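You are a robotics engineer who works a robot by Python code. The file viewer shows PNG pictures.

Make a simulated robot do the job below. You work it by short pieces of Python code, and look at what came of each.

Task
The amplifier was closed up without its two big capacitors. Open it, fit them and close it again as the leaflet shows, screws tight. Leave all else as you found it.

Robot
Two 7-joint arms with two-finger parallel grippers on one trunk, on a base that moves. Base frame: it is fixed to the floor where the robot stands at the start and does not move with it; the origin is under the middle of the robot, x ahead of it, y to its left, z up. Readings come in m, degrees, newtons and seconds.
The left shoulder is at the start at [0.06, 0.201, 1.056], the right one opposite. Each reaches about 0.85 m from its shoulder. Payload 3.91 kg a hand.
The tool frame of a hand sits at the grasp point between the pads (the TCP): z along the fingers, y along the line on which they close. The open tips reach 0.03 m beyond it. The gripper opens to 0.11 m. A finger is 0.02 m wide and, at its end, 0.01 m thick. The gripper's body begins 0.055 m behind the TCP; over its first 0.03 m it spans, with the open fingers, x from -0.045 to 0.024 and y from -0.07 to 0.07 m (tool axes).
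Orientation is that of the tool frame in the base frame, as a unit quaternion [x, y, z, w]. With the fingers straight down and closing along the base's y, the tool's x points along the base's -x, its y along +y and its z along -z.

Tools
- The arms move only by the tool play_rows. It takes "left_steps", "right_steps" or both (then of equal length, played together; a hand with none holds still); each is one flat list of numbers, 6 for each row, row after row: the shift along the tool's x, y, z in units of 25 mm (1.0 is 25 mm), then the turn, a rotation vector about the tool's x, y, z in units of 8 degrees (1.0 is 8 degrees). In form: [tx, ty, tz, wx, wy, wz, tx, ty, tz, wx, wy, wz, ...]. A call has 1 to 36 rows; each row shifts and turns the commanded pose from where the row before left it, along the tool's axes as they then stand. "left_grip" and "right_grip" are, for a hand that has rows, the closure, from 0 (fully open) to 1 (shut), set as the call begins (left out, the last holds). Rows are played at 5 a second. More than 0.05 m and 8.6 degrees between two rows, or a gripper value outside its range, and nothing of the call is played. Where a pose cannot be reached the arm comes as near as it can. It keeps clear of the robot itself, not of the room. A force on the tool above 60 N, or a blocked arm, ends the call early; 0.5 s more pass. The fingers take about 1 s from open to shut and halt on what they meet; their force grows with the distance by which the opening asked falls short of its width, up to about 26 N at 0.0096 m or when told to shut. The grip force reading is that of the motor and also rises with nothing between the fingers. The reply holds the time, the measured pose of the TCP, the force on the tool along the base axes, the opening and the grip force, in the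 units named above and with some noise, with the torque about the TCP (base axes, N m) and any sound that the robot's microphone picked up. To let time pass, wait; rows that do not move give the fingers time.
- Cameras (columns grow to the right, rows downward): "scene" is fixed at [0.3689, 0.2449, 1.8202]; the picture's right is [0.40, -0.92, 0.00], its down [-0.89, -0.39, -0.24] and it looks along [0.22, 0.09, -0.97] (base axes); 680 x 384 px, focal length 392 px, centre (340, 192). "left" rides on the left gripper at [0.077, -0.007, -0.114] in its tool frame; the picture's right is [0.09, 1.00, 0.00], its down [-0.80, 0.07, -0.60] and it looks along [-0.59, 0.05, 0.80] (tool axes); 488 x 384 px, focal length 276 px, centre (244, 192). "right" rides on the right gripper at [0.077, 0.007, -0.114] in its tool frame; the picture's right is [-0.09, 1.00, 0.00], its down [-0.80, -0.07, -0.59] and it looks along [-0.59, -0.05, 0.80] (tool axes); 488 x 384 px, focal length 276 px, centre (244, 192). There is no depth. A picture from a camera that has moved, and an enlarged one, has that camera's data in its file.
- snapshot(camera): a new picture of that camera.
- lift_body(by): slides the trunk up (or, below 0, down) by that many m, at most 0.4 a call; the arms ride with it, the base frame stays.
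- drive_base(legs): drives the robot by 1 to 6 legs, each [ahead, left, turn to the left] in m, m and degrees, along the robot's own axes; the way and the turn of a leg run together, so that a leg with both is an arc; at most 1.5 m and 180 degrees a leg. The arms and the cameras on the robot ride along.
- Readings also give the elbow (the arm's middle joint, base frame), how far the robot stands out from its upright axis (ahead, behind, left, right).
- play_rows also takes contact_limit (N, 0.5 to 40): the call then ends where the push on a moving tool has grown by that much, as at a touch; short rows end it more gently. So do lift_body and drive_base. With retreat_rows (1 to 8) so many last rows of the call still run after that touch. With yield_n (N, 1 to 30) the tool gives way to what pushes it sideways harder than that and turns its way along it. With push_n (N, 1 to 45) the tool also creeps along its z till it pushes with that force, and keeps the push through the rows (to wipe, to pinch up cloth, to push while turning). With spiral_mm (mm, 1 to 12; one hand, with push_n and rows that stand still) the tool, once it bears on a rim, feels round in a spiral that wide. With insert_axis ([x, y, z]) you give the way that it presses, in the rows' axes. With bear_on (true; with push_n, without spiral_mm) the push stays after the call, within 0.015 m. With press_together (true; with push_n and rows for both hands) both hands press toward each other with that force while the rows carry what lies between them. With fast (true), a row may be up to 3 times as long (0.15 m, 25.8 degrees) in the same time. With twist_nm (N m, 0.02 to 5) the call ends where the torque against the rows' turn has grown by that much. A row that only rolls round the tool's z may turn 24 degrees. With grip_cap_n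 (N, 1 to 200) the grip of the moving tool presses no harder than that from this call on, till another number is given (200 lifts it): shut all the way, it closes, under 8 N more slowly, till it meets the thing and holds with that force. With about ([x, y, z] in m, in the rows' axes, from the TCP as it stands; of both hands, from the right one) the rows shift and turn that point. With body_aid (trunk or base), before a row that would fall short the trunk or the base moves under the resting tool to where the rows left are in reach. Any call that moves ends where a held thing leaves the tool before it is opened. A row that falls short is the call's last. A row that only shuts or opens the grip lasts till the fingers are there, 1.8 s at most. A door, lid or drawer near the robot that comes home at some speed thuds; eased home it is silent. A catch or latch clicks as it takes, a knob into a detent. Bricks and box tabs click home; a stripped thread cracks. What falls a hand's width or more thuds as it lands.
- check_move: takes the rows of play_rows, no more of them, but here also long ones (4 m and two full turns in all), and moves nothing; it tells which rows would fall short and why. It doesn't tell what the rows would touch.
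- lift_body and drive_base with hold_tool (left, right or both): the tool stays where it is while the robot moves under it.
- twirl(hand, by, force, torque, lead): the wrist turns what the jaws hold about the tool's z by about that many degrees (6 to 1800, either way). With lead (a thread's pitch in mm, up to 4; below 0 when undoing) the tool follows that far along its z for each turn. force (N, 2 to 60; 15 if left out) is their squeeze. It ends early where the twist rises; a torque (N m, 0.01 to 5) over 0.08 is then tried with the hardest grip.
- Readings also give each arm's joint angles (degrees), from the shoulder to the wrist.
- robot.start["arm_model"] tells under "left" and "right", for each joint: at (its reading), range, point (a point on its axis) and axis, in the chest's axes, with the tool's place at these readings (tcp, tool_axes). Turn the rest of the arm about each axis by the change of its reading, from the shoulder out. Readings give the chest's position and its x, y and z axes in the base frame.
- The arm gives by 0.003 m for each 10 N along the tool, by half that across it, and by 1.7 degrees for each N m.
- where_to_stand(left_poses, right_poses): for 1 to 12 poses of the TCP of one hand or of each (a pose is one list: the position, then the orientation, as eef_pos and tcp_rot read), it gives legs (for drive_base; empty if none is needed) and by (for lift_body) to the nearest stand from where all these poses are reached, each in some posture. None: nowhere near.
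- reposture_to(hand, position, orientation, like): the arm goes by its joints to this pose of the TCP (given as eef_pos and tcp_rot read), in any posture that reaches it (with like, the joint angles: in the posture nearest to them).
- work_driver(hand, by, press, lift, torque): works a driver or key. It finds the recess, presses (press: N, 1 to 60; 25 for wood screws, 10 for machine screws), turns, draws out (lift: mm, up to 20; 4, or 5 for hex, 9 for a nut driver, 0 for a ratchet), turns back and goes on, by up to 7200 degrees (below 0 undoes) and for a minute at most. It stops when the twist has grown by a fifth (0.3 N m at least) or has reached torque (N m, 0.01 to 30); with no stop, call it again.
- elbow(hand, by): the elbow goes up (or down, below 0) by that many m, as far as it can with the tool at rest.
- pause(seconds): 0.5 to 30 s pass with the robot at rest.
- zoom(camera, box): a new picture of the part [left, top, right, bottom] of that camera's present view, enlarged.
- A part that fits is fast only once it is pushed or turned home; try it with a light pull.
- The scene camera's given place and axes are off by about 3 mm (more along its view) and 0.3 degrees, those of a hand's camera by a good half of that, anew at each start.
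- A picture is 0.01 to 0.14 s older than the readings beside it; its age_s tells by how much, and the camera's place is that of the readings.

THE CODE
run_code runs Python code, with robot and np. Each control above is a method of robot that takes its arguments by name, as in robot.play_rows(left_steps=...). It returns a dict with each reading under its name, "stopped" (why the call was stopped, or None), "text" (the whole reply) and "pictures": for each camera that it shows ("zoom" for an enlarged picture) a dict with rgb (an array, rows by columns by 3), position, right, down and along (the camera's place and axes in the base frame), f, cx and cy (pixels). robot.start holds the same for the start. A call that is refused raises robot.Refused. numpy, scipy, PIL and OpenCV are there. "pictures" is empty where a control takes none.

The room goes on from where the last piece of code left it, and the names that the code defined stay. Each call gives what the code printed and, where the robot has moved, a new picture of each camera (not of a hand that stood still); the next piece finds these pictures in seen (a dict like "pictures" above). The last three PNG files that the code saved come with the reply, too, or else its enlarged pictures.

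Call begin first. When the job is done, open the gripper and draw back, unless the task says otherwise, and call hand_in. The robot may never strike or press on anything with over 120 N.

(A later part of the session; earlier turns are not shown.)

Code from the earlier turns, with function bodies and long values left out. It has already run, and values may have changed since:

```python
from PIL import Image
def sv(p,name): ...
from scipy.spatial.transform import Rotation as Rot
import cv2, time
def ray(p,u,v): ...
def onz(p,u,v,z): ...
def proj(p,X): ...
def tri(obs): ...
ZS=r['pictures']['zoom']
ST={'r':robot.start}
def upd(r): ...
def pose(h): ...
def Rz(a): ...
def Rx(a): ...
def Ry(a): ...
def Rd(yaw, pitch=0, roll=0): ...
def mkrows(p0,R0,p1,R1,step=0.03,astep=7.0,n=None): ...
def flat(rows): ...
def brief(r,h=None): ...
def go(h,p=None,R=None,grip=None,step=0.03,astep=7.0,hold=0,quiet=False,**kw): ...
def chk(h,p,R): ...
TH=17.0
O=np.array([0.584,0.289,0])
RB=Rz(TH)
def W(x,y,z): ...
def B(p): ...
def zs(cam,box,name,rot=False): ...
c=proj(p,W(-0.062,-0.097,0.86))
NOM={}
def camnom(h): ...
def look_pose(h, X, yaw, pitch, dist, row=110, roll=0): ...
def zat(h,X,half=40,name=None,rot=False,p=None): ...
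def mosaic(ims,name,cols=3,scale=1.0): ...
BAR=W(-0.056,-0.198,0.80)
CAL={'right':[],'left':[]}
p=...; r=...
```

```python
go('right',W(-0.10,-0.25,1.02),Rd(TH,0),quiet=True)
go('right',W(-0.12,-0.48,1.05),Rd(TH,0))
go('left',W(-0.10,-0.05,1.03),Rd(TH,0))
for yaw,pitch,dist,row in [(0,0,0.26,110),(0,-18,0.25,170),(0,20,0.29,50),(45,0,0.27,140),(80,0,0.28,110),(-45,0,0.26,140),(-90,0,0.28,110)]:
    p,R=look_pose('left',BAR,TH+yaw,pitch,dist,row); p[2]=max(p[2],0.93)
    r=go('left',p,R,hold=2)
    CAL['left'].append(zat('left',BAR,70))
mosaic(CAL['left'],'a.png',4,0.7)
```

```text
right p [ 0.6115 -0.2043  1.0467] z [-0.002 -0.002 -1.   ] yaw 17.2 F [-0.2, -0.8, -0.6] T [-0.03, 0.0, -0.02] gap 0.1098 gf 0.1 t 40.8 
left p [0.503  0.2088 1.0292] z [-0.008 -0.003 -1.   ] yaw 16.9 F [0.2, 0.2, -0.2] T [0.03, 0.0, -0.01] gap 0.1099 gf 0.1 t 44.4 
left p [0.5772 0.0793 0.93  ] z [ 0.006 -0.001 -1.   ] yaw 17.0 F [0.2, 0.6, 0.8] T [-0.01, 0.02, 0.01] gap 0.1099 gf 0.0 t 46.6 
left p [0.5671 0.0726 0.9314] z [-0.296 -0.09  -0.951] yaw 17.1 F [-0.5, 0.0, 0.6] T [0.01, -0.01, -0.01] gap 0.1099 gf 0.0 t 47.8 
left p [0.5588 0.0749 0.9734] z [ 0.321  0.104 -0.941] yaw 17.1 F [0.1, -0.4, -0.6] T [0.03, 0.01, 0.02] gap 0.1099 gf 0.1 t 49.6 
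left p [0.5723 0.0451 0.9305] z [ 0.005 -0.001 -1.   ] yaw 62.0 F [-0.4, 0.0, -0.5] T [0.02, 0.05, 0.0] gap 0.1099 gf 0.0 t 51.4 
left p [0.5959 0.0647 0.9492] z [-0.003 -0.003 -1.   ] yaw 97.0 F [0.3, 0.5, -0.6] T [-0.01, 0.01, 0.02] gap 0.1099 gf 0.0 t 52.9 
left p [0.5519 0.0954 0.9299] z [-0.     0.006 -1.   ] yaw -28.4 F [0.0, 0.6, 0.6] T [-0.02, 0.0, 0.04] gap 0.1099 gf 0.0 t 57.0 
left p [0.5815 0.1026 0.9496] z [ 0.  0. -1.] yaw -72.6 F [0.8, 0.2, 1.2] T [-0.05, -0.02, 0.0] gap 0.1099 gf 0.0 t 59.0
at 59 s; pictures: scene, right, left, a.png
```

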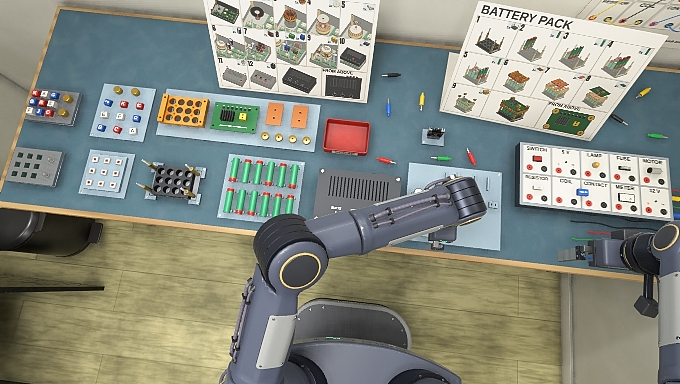

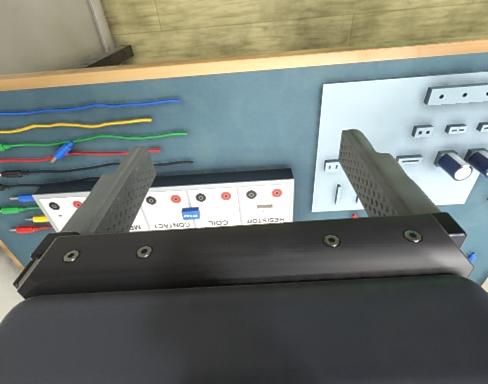

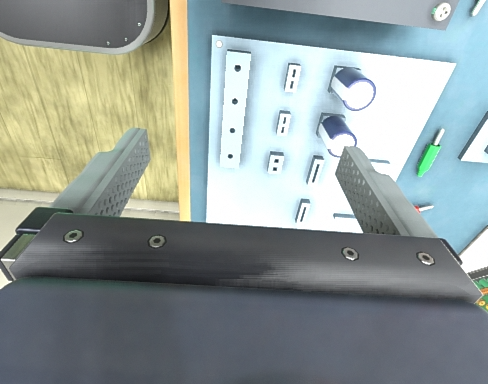

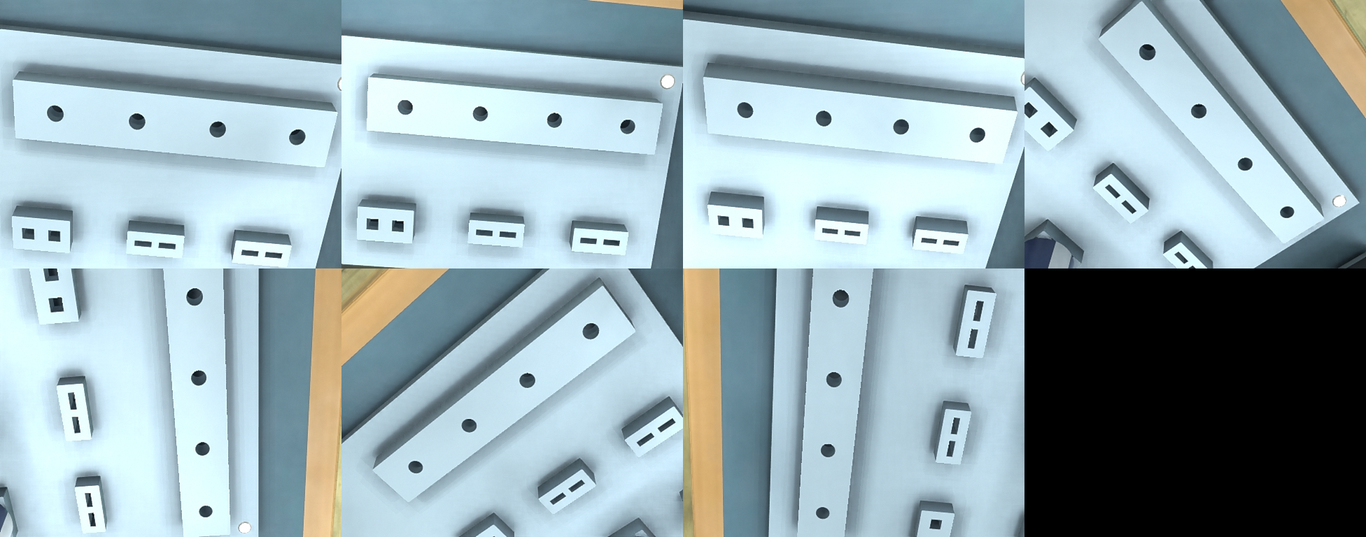

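```python
go('left',W(-0.08,-0.15,1.03),Rd(TH-40,0),quiet=True)
go('left',W(-0.10,0.20,1.05),Rd(TH,0))
from scipy.optimize import least_squares
from scipy import ndimage as ndi
def blobs(p,amin=120,amax=900):
    g=cv2.cvtColor(np.asarray(p['rgb']).astype(np.uint8),cv2.COLOR_RGB2GRAY).astype(float)
    bg=cv2.morphologyEx(g,cv2.MORPH_CLOSE,np.ones((41,41)))
    m=g<0.68*bg
    lab,n=ndi.label(m); out=[]
    for i in range(1,n+1):
        ys,xs=np.nonzero(lab==i)
        if amin<len(xs)<amax:
            ev=np.linalg.eigvalsh(np.cov(xs,ys))
            if ev[1]/ev[0]<2.5: out.append((xs.mean()+0.5,ys.mean()+0.5))
    return np.array(out)
H0=np.array([W(-0.056,-0.153-0.03*i,0.80) for i in range(4)])
OBS=[]
for h in ['left','right']:
    for k,p in enumerate(CAL[h]):
        b=blobs(p)
        for i in range(4):
            c=proj(p,H0[i]); d=np.linalg.norm(b-c,axis=1); j=d.argmin()
            if d[j]<35: OBS.append((h,p,i,b[j]))
            else: print('miss',h,k,i,d[j])
def corr(p,x):
    C=np.array([p['right'],p['down'],p['along']],float).T
    U,_,Vt=np.linalg.svd(C); C=U@Vt
    q=dict(p); q['position']=np.array(p['position'])+C@x[:3]; C2=C@Rot.from_rotvec(x[3:6]).as_matrix()
    q['right'],q['down'],q['along']=C2[:,0],C2[:,1],C2[:,2]; return q
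def res(x,obs=OBS):
    cx={'left':x[:6],'right':x[6:12]}; L=x[12:].reshape(-1,3)
    r=[(proj(corr(p,cx[h]),L[i])-uv) for h,p,i,uv in obs]
    pr=np.concatenate([x[0:3]/0.002,x[3:6]/0.004,x[6:9]/0.002,x[9:12]/0.004])*0.5
    return np.concatenate([np.ravel(r),pr])
x0=np.concatenate([np.zeros(12),H0.ravel()])
s=least_squares(res,x0,x_scale=0.001)
print(len(OBS),np.sqrt(np.mean(res(s.x)[:-12]**2)),np.abs(res(s.x)[:-12]).max())
print(s.x[:3]*1000,np.degrees(s.x[3:6]),s.x[6:9]*1000,np.degrees(s.x[9:12]))
print([B(l) for l in s.x[12:].reshape(-1,3)])
cov=np.linalg.inv(s.jac.T@s.jac)*0.25; print(np.sqrt(np.diag(cov))*1000)
CX={'left':s.x[:6].copy(),'right':s.x[6:12].copy()}; HOLES=s.x[12:].reshape(-1,3).copy()
```

```text
left p [0.4326 0.4519 1.0515] z [ 0.001 -0.006 -1.   ] yaw 16.6 F [0.2, 0.6, 0.1] T [0.02, 0.01, 0.01] gap 0.1099 gf 0.1 t 63.8 
miss left 3 1 36.9739436985039
miss left 3 2 40.24134445600214
miss left 3 3 43.63374037860772
miss left 4 0 39.47166256606214
miss left 4 1 43.513427486298895
miss left 4 2 48.383129468784276
miss left 4 3 54.17867689848676
miss left 6 0 43.132488459919315
miss left 6 1 39.57922566179032
miss left 6 2 36.90366976661222
miss right 4 0 37.74037209645619
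miss right 4 1 42.13329762002822
miss right 4 2 47.29886675911393
miss right 4 3 53.43594390258013
miss right 6 0 47.749303887159485
miss right 6 1 43.29156992833094
miss right 6 2 39.67303942372959
miss right 6 3 36.963001122959604
38 1.8498898703675417 3.9338958687296213
[ 1.5523 -5.4511 -3.9511] [-0.8883 -0.4485 -0.8583] [-7.1143 -2.7548 -4.9452] [-0.4155  1.4259  0.2051]
[array([-0.0667, -0.155 ,  0.8118]), array([-0.0664, -0.1837,  0.8111]), array([-0.0664, -0.2125,  0.8111]), array([-0.0665, -0.2411,  0.8116])]
[0.5921 0.4547 0.3159 1.8466 2.209  0.842  0.6087 0.461  0.3077 1.8154 2.307  0.8465 0.0918 0.0921 0.3602 0.0911 0.0678 0.3755 0.0925 0.0753 0.375
 0.088  0.1069 0.384 ]
at 64 s; pictures: scene, left
```

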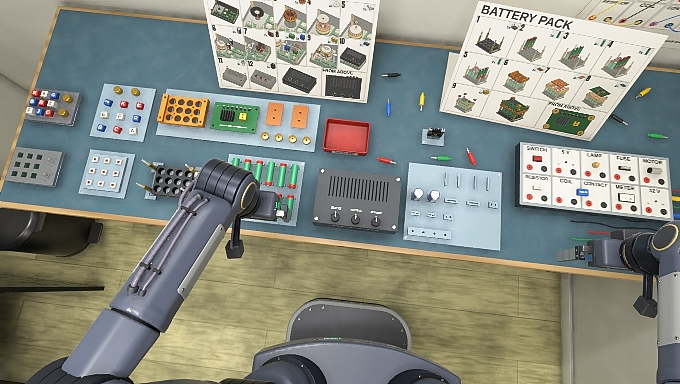

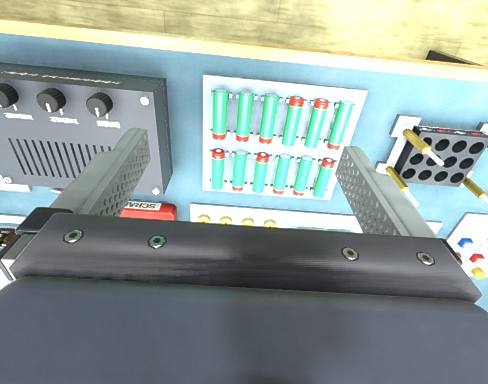

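```python
OBS=[]
for h in ['left','right']:
    for k,p in enumerate(CAL[h]):
        b=blobs(p)
        for i in range(4):
            c=proj(p,HOLES[i]); d=np.linalg.norm(b-c,axis=1); j=d.argmin()
            if d[j]<35: OBS.append((h,p,i,b[j]))
            else: print('miss',h,k,i,d[j])
x0=np.concatenate([np.zeros(12),HOLES.ravel()])
s=least_squares(res,x0,x_scale=0.001,args=(OBS,))
rr=res(s.x,OBS)[:-12]
print(len(OBS),np.sqrt(np.mean(rr**2)),np.abs(rr).max())
print(s.x[:3]*1000,np.degrees(s.x[3:6]),s.x[6:9]*1000,np.degrees(s.x[9:12]))
print([B(l) for l in s.x[12:].reshape(-1,3)])
print(np.round(rr.reshape(-1,8),1))
def projd(p,X,k1,fs):
    d=np.array(X,float)-np.array(p['position']); a=d@np.array(p['along'])
    n=np.array([d@np.array(p['right']),d@np.array(p['down'])])/a
    n=n*(1+k1*(n@n))*(1+fs)
    return np.array([p['cx'],p['cy']])+p['f']*n
def res2(x):
    cx={'left':x[:6],'right':x[6:12]}; kk={'left':x[12:14],'right':x[14:16]}; L=x[16:].reshape(-1,3)
    r=[(projd(corr(p,cx[h]),L[i],*kk[h])-uv) for h,p,i,uv in OBS]
    pr=np.concatenate([x[0:3]/0.002,x[3:6]/0.004,x[6:9]/0.002,x[9:12]/0.004])*0.5
    return np.concatenate([np.ravel(r),pr])
s2=least_squares(res2,np.concatenate([s.x[:12],np.zeros(4),s.x[12:]]),x_scale=0.001)
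rr=res2(s2.x)[:-12];print(np.sqrt(np.mean(rr**2)),np.abs(rr).max())
print(s2.x[:3]*1000,np.degrees(s2.x[3:6]),s2.x[6:9]*1000,np.degrees(s2.x[9:12]),s2.x[12:16])
print([B(l) for l in s2.x[16:].reshape(-1,3)])
```

```text
56 1.9583697565147071 4.487402066038271
[ 0.3204 -5.3387 -3.3269] [-0.8893 -0.2192 -0.6254] [-5.1823 -1.5169 -4.4438] [-0.1496  1.0161  0.1506]
[array([-0.0663, -0.1549,  0.8117]), array([-0.0664, -0.1836,  0.8117]), array([-0.0664, -0.2122,  0.8117]), array([-0.0665, -0.2408,  0.8117])]
[[ 1.3 -1.9  0.9 -2.3  0.9 -2.4  1.2 -2.7]
 [ 2.3  3.2  2.2  3.2  2.5  3.   2.9  2.9]
 [-0.3  0.8 -1.1  0.5 -1.6  0.1 -2.  -0.1]
 [-3.4 -2.4 -3.8 -1.7 -4.2 -1.  -4.5 -0.1]
 [ 1.2  1.6  1.4  2.1  1.5  2.4  1.6  2.7]
 [-0.4 -0.3 -0.5 -1.  -0.4 -1.8  0.2 -2.8]
 [ 0.7  0.5  0.6  0.   0.6 -0.7  0.5 -1.5]
 [-3.3 -0.9 -3.  -0.6 -3.1 -0.4 -3.5 -0.1]
 [-2.2 -2.  -1.9 -1.3 -2.1 -0.6 -2.6  0.2]
 [ 1.9  1.3  1.9  1.2  1.6  1.   1.   1.1]
 [ 2.5  1.8  2.6  1.9  2.4  2.1  2.1  2. ]
 [-0.1 -2.4  0.1 -2.6  0.4 -2.7  0.8 -2.7]
 [ 3.5 -0.   3.4 -0.2  3.2  0.   2.9  0.2]
 [-2.1  0.4 -2.   0.7 -2.1  1.  -2.   1.2]]
1.9272244162781715 4.427219152076418
[ 0.3565 -4.2155 -9.0556] [-0.6785 -0.2216 -0.6274] [-5.2272 -0.6351 -2.6755] [-0.0437  1.0358  0.1508] [ 0.0186  0.0193  0.0251 -0.0148]
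[array([-0.0663, -0.1549,  0.8121]), array([-0.0664, -0.1836,  0.8119]), array([-0.0664, -0.2123,  0.8119]), array([-0.0665, -0.2409,  0.8121])]
at 64 s; pictures: none, as the robot has not moved
```

```python
HOLES=s.x[12:].reshape(-1,3).copy(); BAR=HOLES.mean(0)
p,R=look_pose('right',BAR,TH,0,0.25,120); p[2]=max(p[2],0.93)
go('right',W(-0.08,-0.22,1.0),R,quiet=True)
go('right',p,R,hold=2)
T1=[]
def meas(h):
    z=zat(h,BAR,75); b=blobs(z); e=[]
    for i in range(4):
        c=proj(corr(z,s.x[6:12] if h=='right' else s.x[:6]),HOLES[i]); d=np.linalg.norm(b-c,axis=1); j=d.argmin(); e.append(c-b[j]); T1.append((h,z,i,b[j]))
    print(np.round(np.mean(e,0),2),z['position'],z['along'],z['cx'],z['cy'],z['f'],z['age_s'])
for i in range(3):
    meas('right'); upd(robot.pause(seconds=1))
for d in [(0.01,0,0),(-0.02,0,0),(0.01,0,0),(0,0.01,0),(0,-0.02,0),(0,0.01,0),(0,0,0.02),(0,0,-0.02)]:
    p=p+RB@np.array(d); r=go('right',p,R,hold=2,quiet=True); print(d,(pose('right')[0]-p)*1000,end=' '); meas('right')
```

```text
right p [0.5644 0.0796 0.9343] z [ 0.001  0.006 -1.   ] yaw 16.6 F [-0.3, 0.3, 0.2] T [-0.02, 0.01, 0.01] gap 0.1098 gf 0.0 t 67.1 
[-2.17 -1.26] [0.4873 0.0642 1.0475] [ 0.5837  0.1244 -0.8023] 257.0 436.0 898.3 0.094
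[-2.53 -1.1 ] [0.4874 0.064  1.0477] [ 0.5835  0.1252 -0.8023] 257.0 436.0 898.3 0.124
[-2.46 -1.15] [0.4874 0.064  1.0477] [ 0.5835  0.1252 -0.8024] 257.0 436.0 898.3 0.121
(0.01, 0, 0) [-1.3271  1.271  -3.3   ] [ 1.42 -0.94] [0.4953 0.0657 1.0406] [ 0.5843  0.1231 -0.8021] 253.8 458.8 898.3 0.115
(-0.02, 0, 0) [ 1.9989 -0.5815  1.4   ] [ 2.04 -1.6 ] [0.4791 0.0588 1.0457] [ 0.5779  0.1196 -0.8073] 237.5 393.7 898.3 0.112
(0.01, 0, 0) [-2.3641 -2.0052  0.8   ] [0.87 5.41] [0.4833 0.0603 1.0442] [ 0.5796  0.1273 -0.8049] 247.3 410.0 898.3 0.11
(0, 0.01, 0) [ 1.1596  1.0317 -1.4   ] [ 2.63 -2.25] [0.4845 0.0739 1.0436] [ 0.583   0.1193 -0.8036] 289.5 426.2 898.3 0.124
(0, -0.02, 0) [2.3122 2.1578 0.7   ] [-4.86  1.07] [0.4904 0.0538 1.0436] [ 0.5801  0.1271 -0.8046] 218.0 429.5 898.3 0.122
(0, 0.01, 0) [-1.6641 -3.6052  0.3   ] [ 0.83 -1.33] [0.4863 0.0592 1.0437] [ 0.5789  0.1255 -0.8056] 240.7 419.7 898.3 0.103
(0, 0, 0.02) [ 0.1359  1.4948 -0.1   ] [ 0.09 -3.87] [0.4861 0.0648 1.062 ] [ 0.5894  0.122  -0.7985] 253.8 458.8 898.3 0.117
(0, 0, -0.02) [-1.6641 -0.4052 -2.4   ] [-0.19 -3.71] [0.486  0.0628 1.0423] [ 0.5798  0.1247 -0.8052] 253.8 419.7 898.3 0.115
at 76 s; pictures: scene, right, 127_zoom.png, 130_zoom.png, 133_zoom.png
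```

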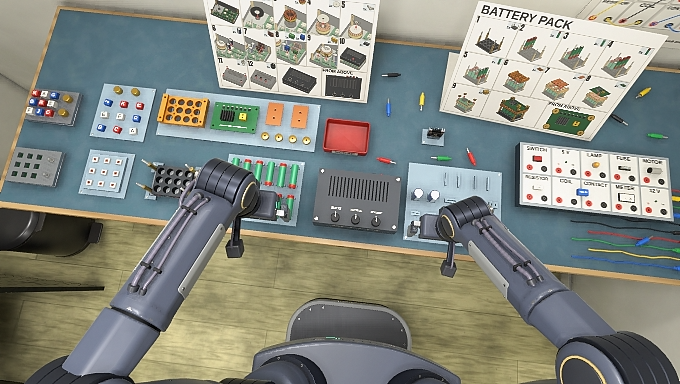

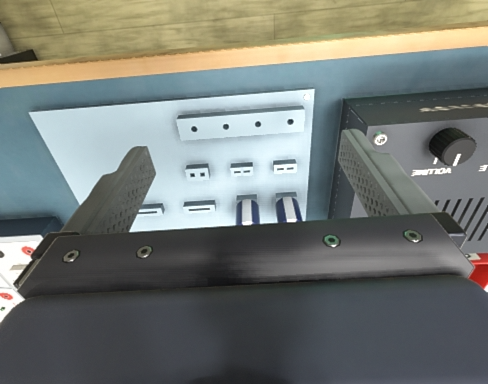

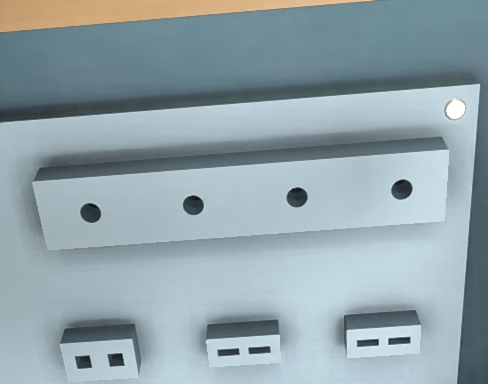

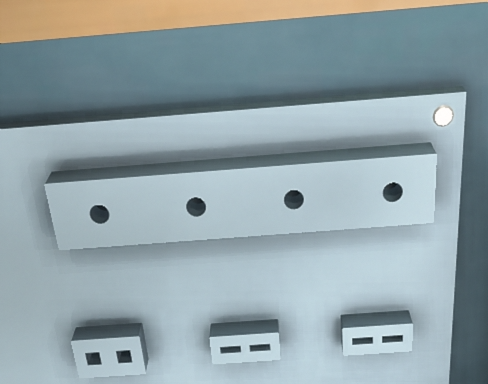

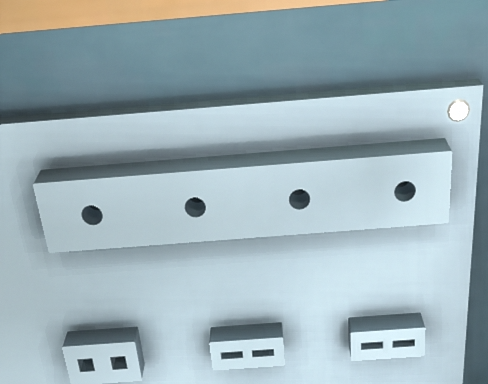

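```python
def fix(h,box=[170,60,320,178]):
    z=robot.zoom(camera=h,box=box)['pictures']['zoom']; b=blobs(z)
    e=[];q=[]
    for i in range(4):
        c=proj(corr(z,s.x[6:12] if h=='right' else s.x[:6]),HOLES[i]); d=np.linalg.norm(b-c,axis=1); j=d.argmin(); e.append(c-b[j]); q.append(b[j])
    return np.round(np.mean(q,0),1),np.round(np.mean(e,0),1)
print(fix('right'))
for st in [[0.4,0,0],[0.4,0,0],[-0.4,0,0],[-0.4,0,0],[0,0.4,0],[0,0.4,0],[0,-0.4,0],[0,-0.4,0],[0,0,-0.4],[0,0,-0.4],[0,0,0],[0,0,0]]:
    rows=[st+[0,0,0],[-a for a in st]+[0,0,0],[0]*6,[0]*6]
    r=upd(robot.play_rows(right_steps=flat(rows)))
    print(st,r['right_eef_pos'],r['right_tcp_rot'],r['right_joint angles'],fix('right'))
sv(seen['scene'],'a.png')
```

```text
(array([235. , 213.1]), array([-0.3, -3.7]))
[0.4, 0, 0] [0.5608, 0.0799, 0.9272] [-0.149, 0.989, 0.002, -0.002] [-14.2, 31.2, -4.3, 107.0, -23.5, 48.2, 27.1] (array([230.3, 213.6]), array([ 3.5, -1.8]))
[0.4, 0, 0] [0.5609, 0.0799, 0.9271] [-0.149, 0.989, 0.002, -0.002] [-14.2, 31.2, -4.3, 106.9, -23.5, 48.2, 27.0] (array([230.5, 213.4]), array([ 3.3, -1.6]))
[-0.4, 0, 0] [0.5598, 0.0809, 0.9277] [-0.149, 0.989, 0.002, -0.002] [-14.2, 31.2, -4.4, 106.9, -23.5, 48.2, 26.9] (array([232. , 212.9]), array([ 1. , -4.2]))
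[-0.4, 0, 0] [0.5598, 0.0789, 0.9288] [-0.148, 0.989, 0.002, -0.002] [-14.3, 31.0, -4.4, 107.0, -23.4, 48.3, 27.0] (array([232.1, 214.7]), array([-2.1, -2.3]))
[0, 0.4, 0] [0.5602, 0.0805, 0.9288] [-0.148, 0.989, 0.002, -0.002] [-14.4, 31.1, -4.4, 106.9, -23.4, 48.3, 27.0] (array([229.4, 214.9]), array([-0.4, -1.5]))
[0, 0.4, 0] [0.5603, 0.0795, 0.9297] [-0.148, 0.989, 0.002, -0.002] [-14.3, 31.1, -4.5, 107.0, -23.3, 48.3, 26.9] (array([232.4, 213.7]), array([ 1.4, -2.4]))
[0, -0.4, 0] [0.5611, 0.0791, 0.9278] [-0.148, 0.989, 0.001, -0.002] [-14.2, 31.2, -4.5, 106.9, -23.4, 48.2, 26.8] (array([233.7, 213.1]), array([ 3.3, -0.2]))
[0, -0.4, 0] [0.5601, 0.0787, 0.9291] [-0.148, 0.989, 0.001, -0.002] [-14.4, 31.0, -4.5, 106.9, -23.3, 48.4, 26.9] (array([233.3, 212. ]), array([ 1. , -3.5]))
[0, 0, -0.4] [0.5596, 0.0801, 0.9282] [-0.148, 0.989, 0.002, -0.002] [-14.4, 31.1, -4.6, 107.0, -23.3, 48.2, 26.9] (array([231.4, 213.9]), array([ 0.9, -1. ]))
[0, 0, -0.4] [0.5596, 0.08, 0.9279] [-0.148, 0.989, 0.002, -0.002] [-14.4, 31.1, -4.6, 107.0, -23.3, 48.1, 26.9] (array([232.7, 215. ]), array([ 0. , -1.6]))
[0, 0, 0] [0.5596, 0.0802, 0.9279] [-0.149, 0.989, 0.001, -0.002] [-14.4, 31.1, -4.6, 107.0, -23.3, 48.2, 26.9] (array([231. , 215.2]), array([ 1.2, -2. ]))
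[0, 0, 0] [0.5596, 0.0802, 0.9279] [-0.149, 0.989, 0.001, -0.002] [-14.4, 31.1, -4.6, 107.0, -23.3, 48.2, 26.9] (array([231.1, 215.2]), array([ 1.1, -1.9]))
at 87 s; pictures: scene, a.png
```

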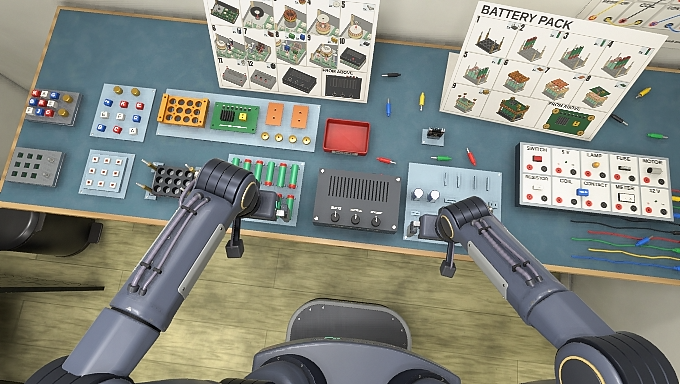

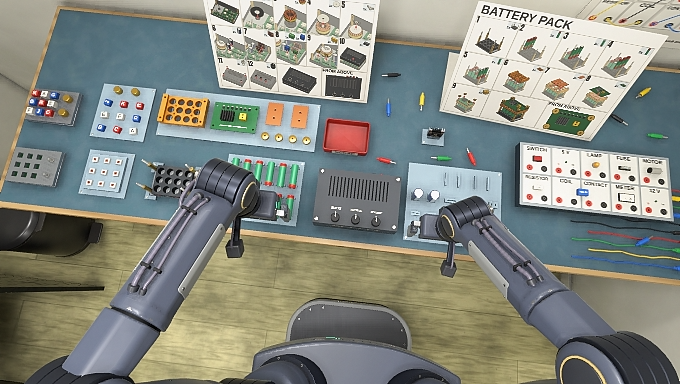

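```python
CMD={}
def sync(h):
    p,R=pose(h); CMD[h]=[p,R,1]
def blend(h):
    p,R=pose(h); c=CMD[h]; c[2]+=1; a=max(1/c[2],0.15)
    e=p-c[0]; w=Rot.from_matrix(c[1].T@R).as_rotvec()
    if np.linalg.norm(e)>0.005 or np.linalg.norm(w)>0.025:
        print('!! off',h,e*1000,np.degrees(w)); sync(h); return
    c[0]=c[0]+a*e; c[1]=c[1]@Rot.from_rotvec(a*w).as_matrix()
for h in ['left','right']: sync(h)
def brief(r,h=None):
    for hh in ([h] if h else ['left','right']):
        R=RB.T@Rot.from_quat(r[hh+'_tcp_rot']).as_matrix()
        yaw=np.degrees(np.arctan2(-R[0,1],R[1,1]))
        print(hh,'B',np.round(B(r[hh+'_eef_pos'])*1000,1),'z',np.round(R[:,2],3),'yaw %.1f'%yaw,'F',np.round(RB.T@np.array(r[hh+'_force']),1),'T',np.round(RB.T@np.array(r[hh+'_ft_torque']),2),'gap',r[hh+'_finger_gap'],'gf',r[hh+'_gripper_force'],'t',r['time'], 'STOP '+str(r['stopped']) if r['stopped'] else '')
def notes(r):
    keys=tuple(k+':' for k in r.keys() if k in robot.start)
    for l in r['text'].split('\n'):
        if not l.startswith(keys): print('   |',l)
def go(h,p=None,R=None,grip=None,step=0.03,astep=7.0,hold=0,quiet=False,free=True,n=None,**kw):
    p0,R0,_=CMD[h]
    p=p0 if p is None else np.array(p,float); R=R0 if R is None else R
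    rows=mkrows(p0,R0,p,R,step,astep,n)+[[0]*6]*hold
    for i in range(0,len(rows),36):
        a={h+'_steps':flat(rows[i:i+36])}
        if grip is not None: a[h+'_grip']=float(grip)
        r=upd(robot.play_rows(**a,**kw))
        if r['stopped']: break
    if r['stopped'] or any(k in kw for k in ['push_n','yield_n']): sync(h)
    else:
        CMD[h][0]=p.copy(); CMD[h][1]=R.copy()
        if free: blend(h)
    if not quiet or r['stopped']: brief(r,h)
    notes(r)
    return r
def rel(h,d,**kw): return go(h,CMD[h][0]+RB@np.array(d,float),**kw)
def G(gap): return float(np.clip(1-gap/0.11,0,1))
def grip(h,g,hold=2,**kw): return go(h,grip=g,hold=hold,free=False,**kw)
go('right',W(-0.04,-0.30,0.95),Rd(TH),grip=G(0.02),hold=3)
go('left',W(-0.06,0.17,0.97),Rd(TH),grip=G(0.02),hold=3)
FZ={}
for h,nm in [('right','a.png'),('left','b.png')]:
    FZ[h]=robot.zoom(camera=h,box=[184,105,304,225])['pictures']['zoom']
    im=np.asarray(FZ[h]['rgb']).astype(np.uint8).copy(); t,R=pose(h); g=ST['r'][h+'_finger_gap']/2
    for x in (-0.01,0.01):
        for y in (-g,g,-g-0.01,g+0.01):
            for z in (0.03,0.0):
                c=proj(FZ[h],t+R@np.array([x,y,z])); cv2.circle(im,(int(c[0]),int(c[1])),2,(255,0,0) if z else (255,255,0),-1)
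    Image.fromarray(im).resize((976,768)).save(nm)
```

```text
right B [ -39.7 -301.6  951.3] z [-0.002  0.002 -1.   ] yaw -0.4 F [-0.4  0.5  1.2] T [-0.    0.02  0.03] gap 0.0196 gf 0.0 t 88.7 
   | left_mean force: [0.19, 0.32, 0.22]
   | right_mean force: [0.35, 0.02, 0.13]
   | right joints allow a turn about the tool's z of: [230.0, -200.0]
left B [-59.  169.8 972.1] z [-0.002  0.002 -1.   ] yaw 0.4 F [ 0.   0.4 -0.7] T [0.02 0.   0.03] gap 0.0202 gf 0.1 t 90.8 
   | left_mean force: [0.0, -0.03, -0.28]
   | right_mean force: [-0.18, 0.04, -0.18]
   | left joints allow a turn about the tool's z of: [220.0, -220.0]
at 91 s; pictures: scene, right, left, a.png, b.png
```

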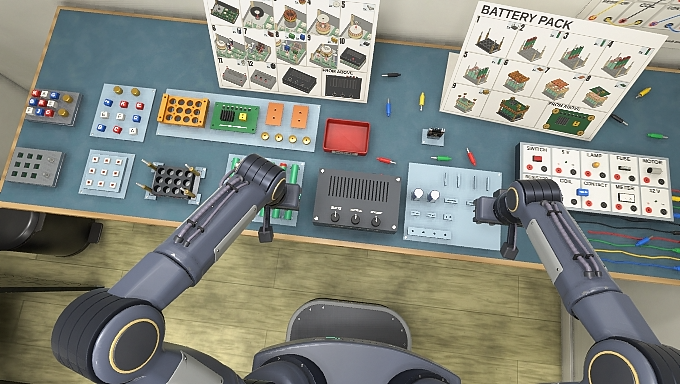

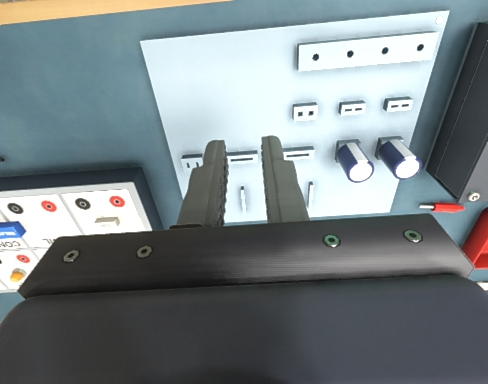

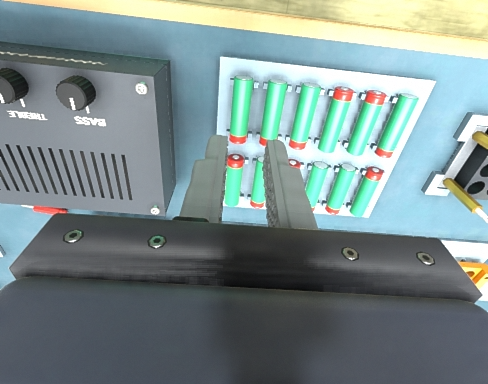

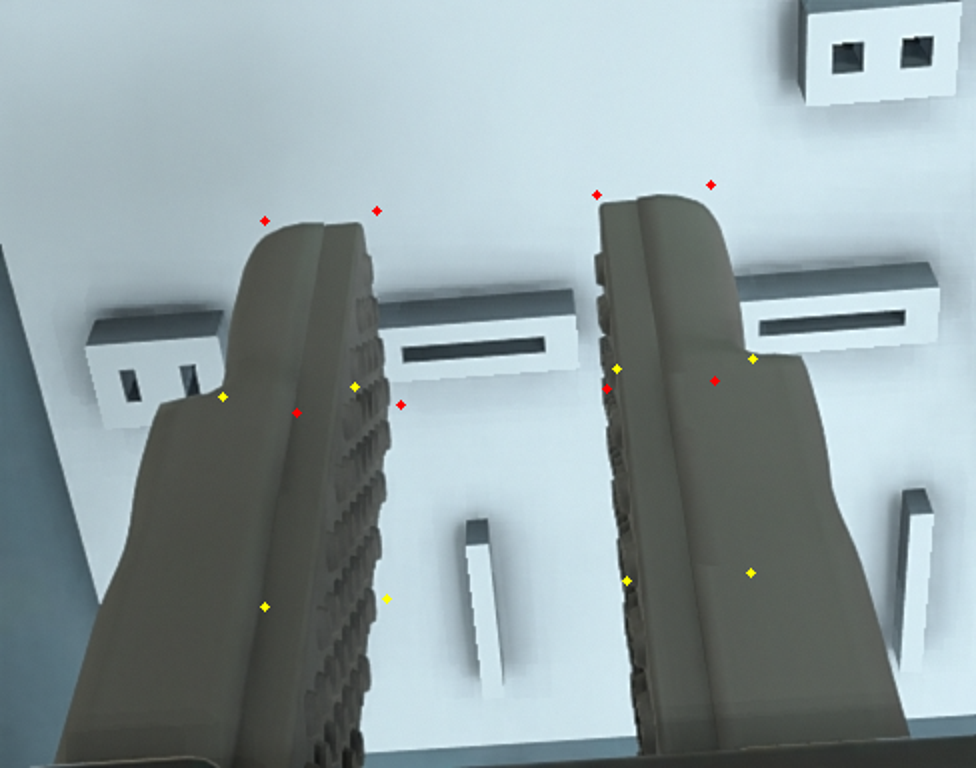

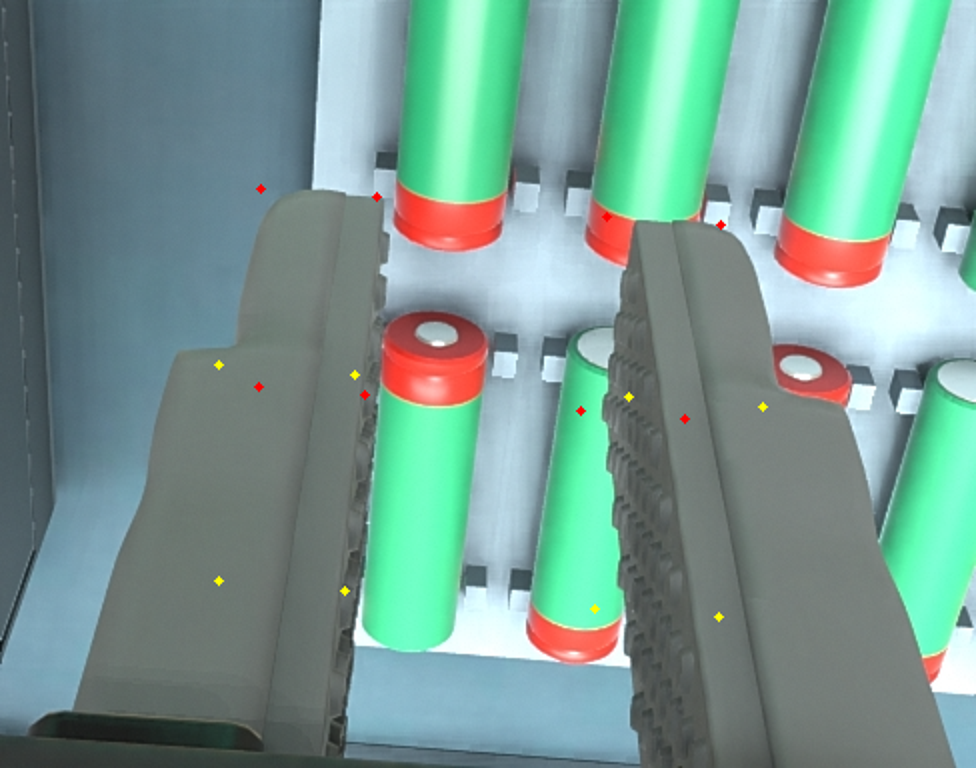

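```python
ALL=OBS+T1[8:]
views=[];vid=[]
for h,p,i,uv in ALL:
    if not any(p is v for v in views): views.append(p)
    vid.append([k for k,v in enumerate(views) if v is p][0])
FP={h:(pose(h),ST['r'][h+'_finger_gap']/2) for h in FZ}
FOB={'right':np.array([481.5,214])/2,'left':np.array([509,209.5])/2}
def res3(x):
    cx={'left':x[:6],'right':x[6:12]}; L=x[12:24].reshape(-1,3); N=x[25:].reshape(-1,6); dz=x[24]
    cams={}
    r=[]
    for (h,p,i,uv),k in zip(ALL,vid):
        if k not in cams: cams[k]=corr(p,cx[h]+N[k])
        r+=list((proj(cams[k],L[i])-uv)/0.3)
    for h in FZ:
        (t,R),g=FP[h]; q=corr(FZ[h],cx[h])
        c=0.5*(proj(q,t+R@np.array([0.01+dz,g,0.03]))+proj(q,t+R@np.array([0.01+dz,-g,0.03])))
        r+=list((c-FOB[h])/1.2)
    r.append(dz/0.0008)
    return np.concatenate([r,x[0:3]/0.0017,x[3:6]/0.003,x[6:9]/0.0017,x[9:12]/0.003,(N[:,:3]/0.0005).ravel(),(N[:,3:]/0.0012).ravel()])
x0=np.concatenate([np.zeros(12),HOLES.ravel(),[0],np.zeros(6*len(views))])
s3=least_squares(res3,x0,x_scale=0.001)
x=s3.x; print(s3.cost*2,len(s3.fun)-len(x))
print(x[:3]*1000,np.degrees(x[3:6]),x[6:9]*1000,np.degrees(x[9:12]),x[24]*1000)
print([B(l)*1000 for l in x[12:24].reshape(-1,3)])
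print(np.sqrt(np.diag(np.linalg.inv(s3.jac.T@s3.jac)))[:25]*1000)
print(np.std(x[25:].reshape(-1,6),0)*1000)
CX={'left':x[:6].copy(),'right':x[6:12].copy()}; HOLES=x[12:24].reshape(-1,3).copy()
```

```text
110.73723056667833 176
[-1.1167 -0.5425  0.4875] [ 0.124  -0.028  -0.0618] [ 0.365  -1.2988 -1.7023] [-0.0917 -0.1093 -0.0059] 0.5513770851956191
[array([ -65.8486, -155.3561,  813.5622]), array([ -66.1241, -183.5172,  813.6215]), array([ -66.3921, -211.6578,  813.6744]), array([ -66.6518, -239.7872,  813.708 ])]
[0.3872 0.5641 0.8978 1.9232 1.8115 1.9957 0.3844 0.5657 0.8873 1.8852 1.7595 1.9463 0.2223 0.2706 1.0905 0.1983 0.1869 1.0857 0.1949 0.1912 1.0853
 0.2132 0.2786 1.0899 0.4639]
[0.4539 0.4339 0.5393 0.6891 0.6739 0.5495]
at 91 s; pictures: none, as the robot has not moved
```

```python
def snap(h):
    p=robot.snapshot(camera=h)['pictures'][h]
    return corr(p,CX[h]) if h in CX else p
def zat(h,X,half=40,name=None,rot=False,p=None):
    if p is None: p=snap(h)
    c=proj(p,X); Wd,Hd=(680,384) if h=='scene' else (488,384)
    hw=half; hh=half*Hd/Wd
    cx=np.clip(c[0],hw,Wd-hw); cy=np.clip(c[1],hh,Hd-hh)
    r=robot.zoom(camera=h,box=[int(round(cx-hw)),int(round(cy-hh)),int(round(cx+hw)),int(round(cy+hh))]); z=r['pictures']['zoom']
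    if h in CX: z=corr(z,CX[h])
    if name:
        im=Image.fromarray(np.asarray(z['rgb']).astype(np.uint8))
        if rot: im=im.rotate(180)
        im.save(name)
    return z
def crop(z,X,sz=240,up=1):
    # square crop about X, as a picture of its own
    c=proj(z,X); x0=int(round(c[0]-sz/2)); y0=int(round(c[1]-sz/2))
    im=Image.fromarray(np.asarray(z['rgb']).astype(np.uint8)).crop((x0,y0,x0+sz,y0+sz))
    if up!=1: im=im.resize((sz*up,sz*up),Image.BICUBIC)
    q=dict(z); q['rgb']=np.array(im); q['cx']=(z['cx']-x0)*up; q['cy']=(z['cy']-y0)*up; q['f']=z['f']*up; return q
def circ(z,X,r,col=(255,0,0),im=None,n=24):
    im=np.asarray(z['rgb']).astype(np.uint8).copy() if im is None else im
    for a in np.linspace(0,2*np.pi,n,endpoint=False):
        c=proj(z,np.array(X)+r*np.array([np.cos(a),np.sin(a),0])); cv2.circle(im,(int(c[0]),int(c[1])),1,col,-1)
    return im
ZT=0.872
SC={k:onz(ZS,u,v,ZT) for k,(u,v) in dict(BL=(71,95.5),BR=(303,121),FR=(291,268),FL=(51.5,240.5)).items()}
KN={k:onz(ZS,u,v,ZT+0.014) for k,(u,v) in dict(bass=(109,236),treble=(172,244),vol=(235,251)).items()}
print({k:B(v) for k,v in SC.items()},{k:B(v) for k,v in KN.items()})
SV={k:[] for k in list(SC)+list(KN)}
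def survey(h):
    p=snap(h)
    for k,X in {**SC,**KN}.items():
        c=proj(p,X)
        if 20<c[0]<468 and 20<c[1]<205: SV[k].append(crop(zat(h,X,41,p=p),X,300))
go('right',W(-0.02,-0.2,1.0),Rd(TH),grip=0,quiet=True)
go('right',W(-0.01,0.0,1.0),Rd(TH),hold=2); survey('right')
go('right',W(0.0,-0.03,1.02),Rd(TH+90),hold=2); survey('right')
go('right',W(-0.04,-0.3,1.02),Rd(TH),hold=0)
go('left',W(0.0,0.03,1.02),Rd(TH-90),grip=0,hold=2); survey('left')
print({k:len(v) for k,v in SV.items()})
mosaic([v for k in SC for v in SV[k]],'a.png',3)
mosaic([v for k in KN for v in SV[k]],'b.png',3)
```

```text
{'BL': array([0.0588, 0.0962, 0.872 ]), 'BR': array([ 0.0582, -0.0949,  0.872 ]), 'FR': array([-0.0636, -0.0946,  0.872 ]), 'FL': array([-0.0627,  0.097 ,  0.872 ])} {'bass': array([-0.0564,  0.0514,  0.886 ]), 'treble': array([-0.0573,  0.0015,  0.886 ]), 'vol': array([-0.0574, -0.0482,  0.886 ])}
   | right joints allow a turn about the tool's z of: [210.0, -210.0]
right B [ -11.5    1.7 1001.2] z [ 0.003 -0.005 -1.   ] yaw 0.0 F [-0.2  0.1 -0.3] T [-0.01 -0.03  0.01] gap 0.1095 gf 0.1 t 94.1 
   | left_mean force: [-0.21, 0.42, -0.18]
   | right_mean force: [-0.02, 0.29, 0.2]
   | right joints allow a turn about the tool's z of: [170.0, -230.0]
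right B [   0.8  -30.1 1018.4] z [-0.005 -0.004 -1.   ] yaw 90.2 F [ 0.2  0.  -0.1] T [-0.02  0.02 -0.01] gap 0.1095 gf 0.0 t 97.2 
   | left_mean force: [0.17, -0.05, 0.11]
   | right_mean force: [-0.09, 0.09, 0.0]
   | right joints allow a turn about the tool's z of: [270.0, -140.0]
right B [ -39.6 -301.9 1018.1] z [ 0.001  0.008 -1.   ] yaw 0.0 F [0.6 0.  0.3] T [0.02 0.02 0.02] gap 0.1095 gf 0.1 t 100.4 
   | right joints allow a turn about the tool's z of: [230.0, -200.0]
left B [  -1.1   30.1 1019.2] z [-0.001  0.004 -1.   ] yaw -90.2 F [ 0.7 -0.3  0.1] T [-0.02  0.02  0.01] gap 0.1101 gf 0.1 t 103.4 
   | left_mean force: [-0.36, 0.05, -0.02]
   | right_mean force: [-0.4, 0.05, -0.48]
   | left joints allow a turn about the tool's z of: [140.0, -280.0]
{'BL': 2, 'BR': 2, 'FR': 2, 'FL': 1, 'bass': 3, 'treble': 3, 'vol': 3}
at 103 s; pictures: scene, right, left, a.png, b.png
```

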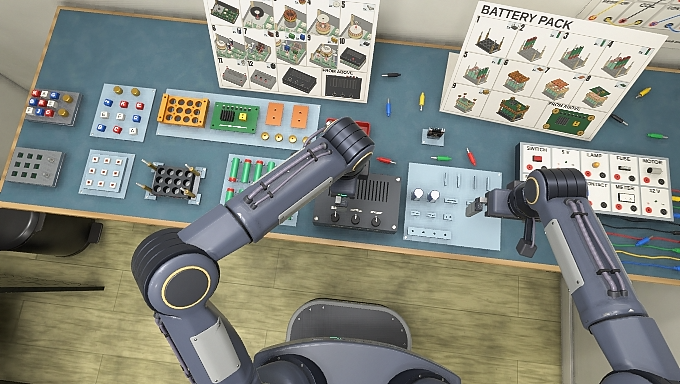

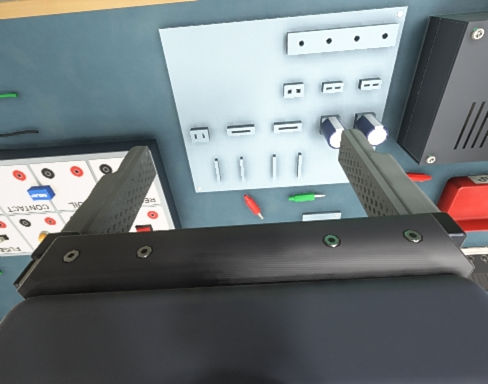

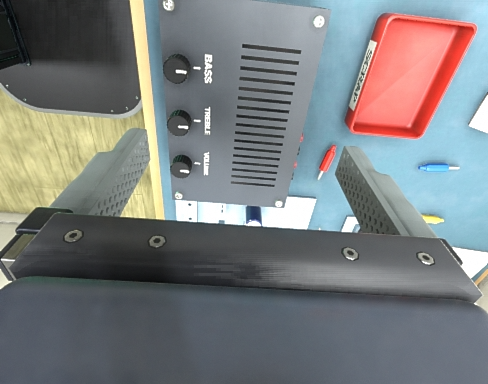

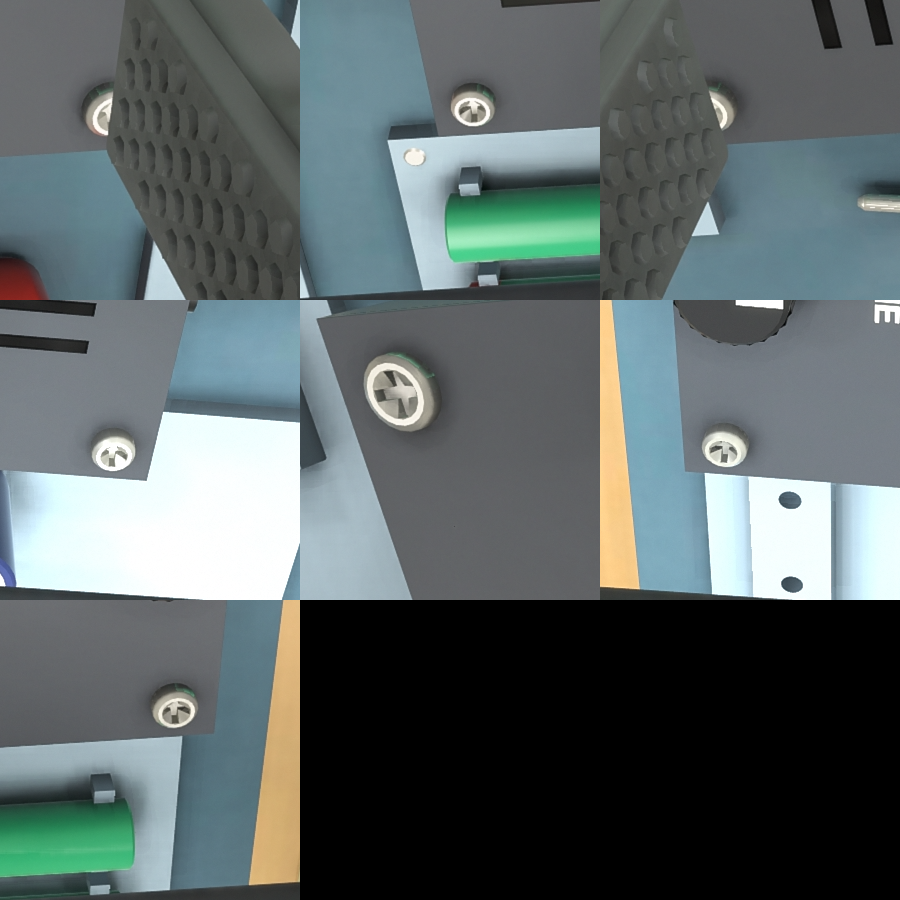

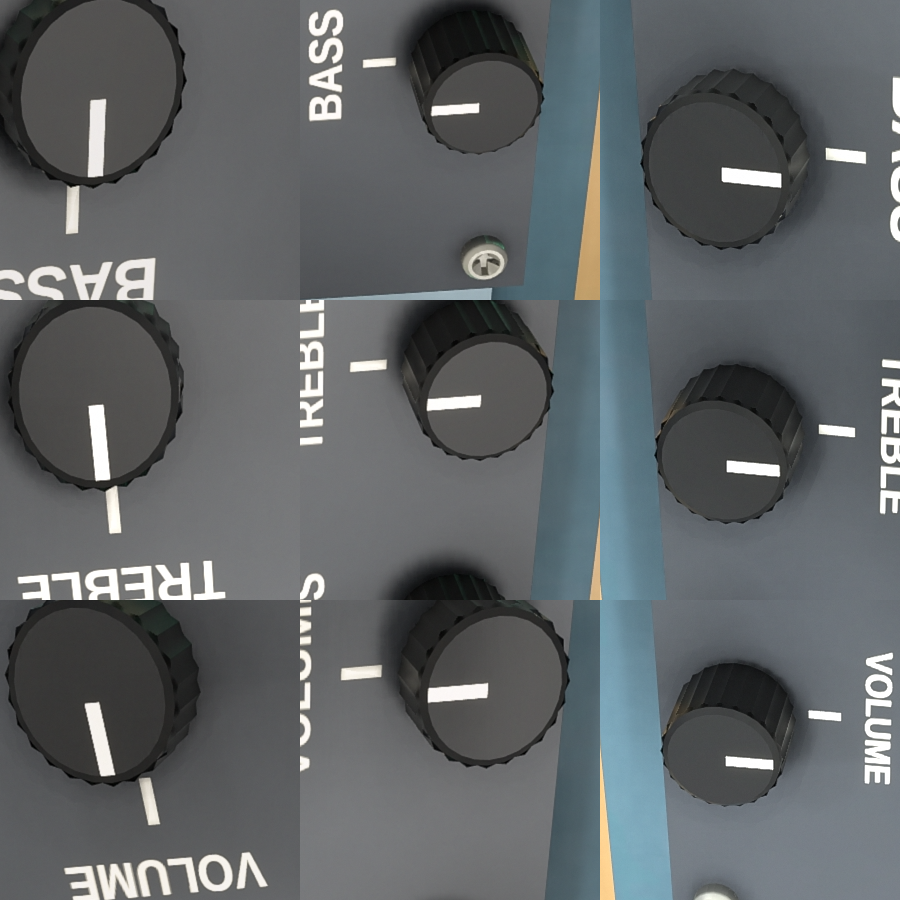

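```python
kp=dict(bass=[(100,90),(183,103),(117,172)],treble=[(93,92),(188,97),(122,163)],vol=[(90,92),(195,86),(122,157)])
for k in kp:
    X,e=tri([(SV[k][i],*kp[k][i]) for i in range(3)]); KN[k]=X; print(k,B(X)*1000,e)
X,e=tri([(SV['FR'][0],98,94),(SV['FR'][1],125,149)]); print('FR',B(X)*1000,e); SC['FR']=X
X,e=tri([(SV['FL'][0],176,110),(SV['bass'][1],185,262)]); print('FL',B(X)*1000,e)
zt=SC['FR'][2]
SC['FL']=onz(SV['FL'][0],176,110,zt);SC['BL']=onz(SV['BL'][1],173,108,zt);SC['BR']=onz(SV['BR'][1],114,154,zt)
print({k:B(v)*1000 for k,v in SC.items()})
print('lid corner',tri([(SV['FR'][0],17,19),(SV['FR'][1],85,171)]))
print('tick',[B(tri([(SV[k][i],*q[i]) for i in range(3)])[0])*1000 for k,q in dict(bass=[(71,233),(63,63),(266,158)],treble=[(115,233),(50,67),(255,132)],vol=[(154,224),(41,74),(241,116)]).items()])
print('dia',np.linalg.norm(onz(SV['treble'][1],122,97,KN['treble'][2])-onz(SV['treble'][1],253,97,KN['treble'][2])), np.linalg.norm(onz(SV['FL'][0],152,107,zt-0.0015)-onz(SV['FL'][0],198,107,zt-0.0015)))
```

```text
bass [-62.8383  46.2763 879.2202] [array([ 0.7, -2.5]), array([-2.9,  0.4]), array([-1.7,  1.1])]
treble [-63.6327  -4.4972 879.4993] [array([ 5.5, -2.3]), array([-3.8, -1.7]), array([-2.6,  3.2])]
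vol [-63.9918 -55.0076 879.4989] [array([ 5.7, -3.9]), array([-4.3, -1.3]), array([-1.6,  3.9])]
FR [ -70.2229 -102.7572  862.5969] [array([ 2.5, -4.5]), array([2.2, 2.5])]
FL [  -6.3244 -109.5223 1133.4019] [array([-0.3,  0. ]), array([ 0.3, -0. ])]
{'BL': array([ 54.4973,  92.949 , 862.5969]), 'BR': array([  53.2888, -103.9096,  862.5969]), 'FR': array([ -70.2229, -102.7572,  862.5969]), 'FL': array([-69.6058,  94.5764, 862.5969])}
lid corner (array([0.5405, 0.1591, 0.8598]), [array([ 2.6, -4.8]), array([2.3, 2.6])])
tick [array([-43.6572,  45.9277, 861.7487]), array([-44.1287,  -4.519 , 861.9642]), array([-44.6779, -54.9822, 861.9519])]
dia 0.02103630984765488 0.00943863790518256
at 103 s; pictures: none, as the robot has not moved
```

```python
zt=0.8652
SC['FL']=onz(SV['FL'][0],176,110,zt);SC['BL']=onz(SV['BL'][1],173,108,zt);SC['BR']=onz(SV['BR'][1],114,154,zt);SC['FR']=0.5*(onz(SV['FR'][0],98,94,zt)+onz(SV['FR'][1],125,149,zt))
print({k:B(v)*1000 for k,v in SC.items()})
go('left',W(-0.12,0.22,1.02),Rd(TH),quiet=True)
go('right',W(-0.22,-0.35,1.02),Rd(TH),quiet=True)
def topmap(p,z,x0,x1,y0,y1,res=0.0008,grid=0.05,name=None):
    xs=np.arange(x1,x0,-res); ys=np.arange(y1,y0,-res)
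    X,Y=np.meshgrid(xs,ys,indexing='ij'); P=O+np.stack([X,Y,np.full_like(X,z)],-1)@RB.T
    d=P-np.array(p['position']); a=d@np.array(p['along'])
    u=p['cx']+p['f']*(d@np.array(p['right']))/a-0.5; v=p['cy']+p['f']*(d@np.array(p['down']))/a-0.5
    im=cv2.remap(np.asarray(p['rgb']).astype(np.uint8),u.astype(np.float32),v.astype(np.float32),cv2.INTER_CUBIC)
    if grid:
        ov=im.copy()
        for x in np.arange(np.ceil(x0/grid)*grid,x1,grid):
            r_=int(round((x1-x)/res)); cv2.line(ov,(0,r_),(im.shape[1],r_),(255,255,0),1)
        for y in np.arange(np.ceil(y0/grid)*grid,y1,grid):
            c_=int(round((y1-y)/res)); cv2.line(ov,(c_,0),(c_,im.shape[0]),(255,255,0),1)
        im=cv2.addWeighted(ov,0.35,im,0.65,0)
        for x in np.arange(np.ceil(x0/grid)*grid,x1,grid):
            cv2.putText(im,'%.0f'%(x*1000),(2,int(round((x1-x)/res))-2),0,0.38,(255,60,60),1)
        for y in np.arange(np.ceil(y0/grid)*grid,y1,grid):
            cv2.putText(im,'%.0f'%(y*1000),(int(round((y1-y)/res))+1,11),0,0.38,(255,60,60),1)
    if name: Image.fromarray(im).save(name)
    return im
MAP0=robot.zoom(camera='scene',box=[270,90,610,282])['pictures']['zoom']
topmap(MAP0,0.80,-0.16,0.32,-0.66,0.2,name='a.png');
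```

```text
{'BL': array([ 53.9126,  91.0028, 865.2   ]), 'BR': array([  52.6934, -101.874 ,  865.2   ]), 'FR': array([ -69.9949, -101.1364,  865.2   ]), 'FL': array([-68.9975,  92.6145, 865.2   ])}
   | left joints allow a turn about the tool's z of: [190.0, -160.0]
   | right joints allow a turn about the tool's z of: [170.0, -170.0]
at 108 s; pictures: scene, right, left, a.png
```

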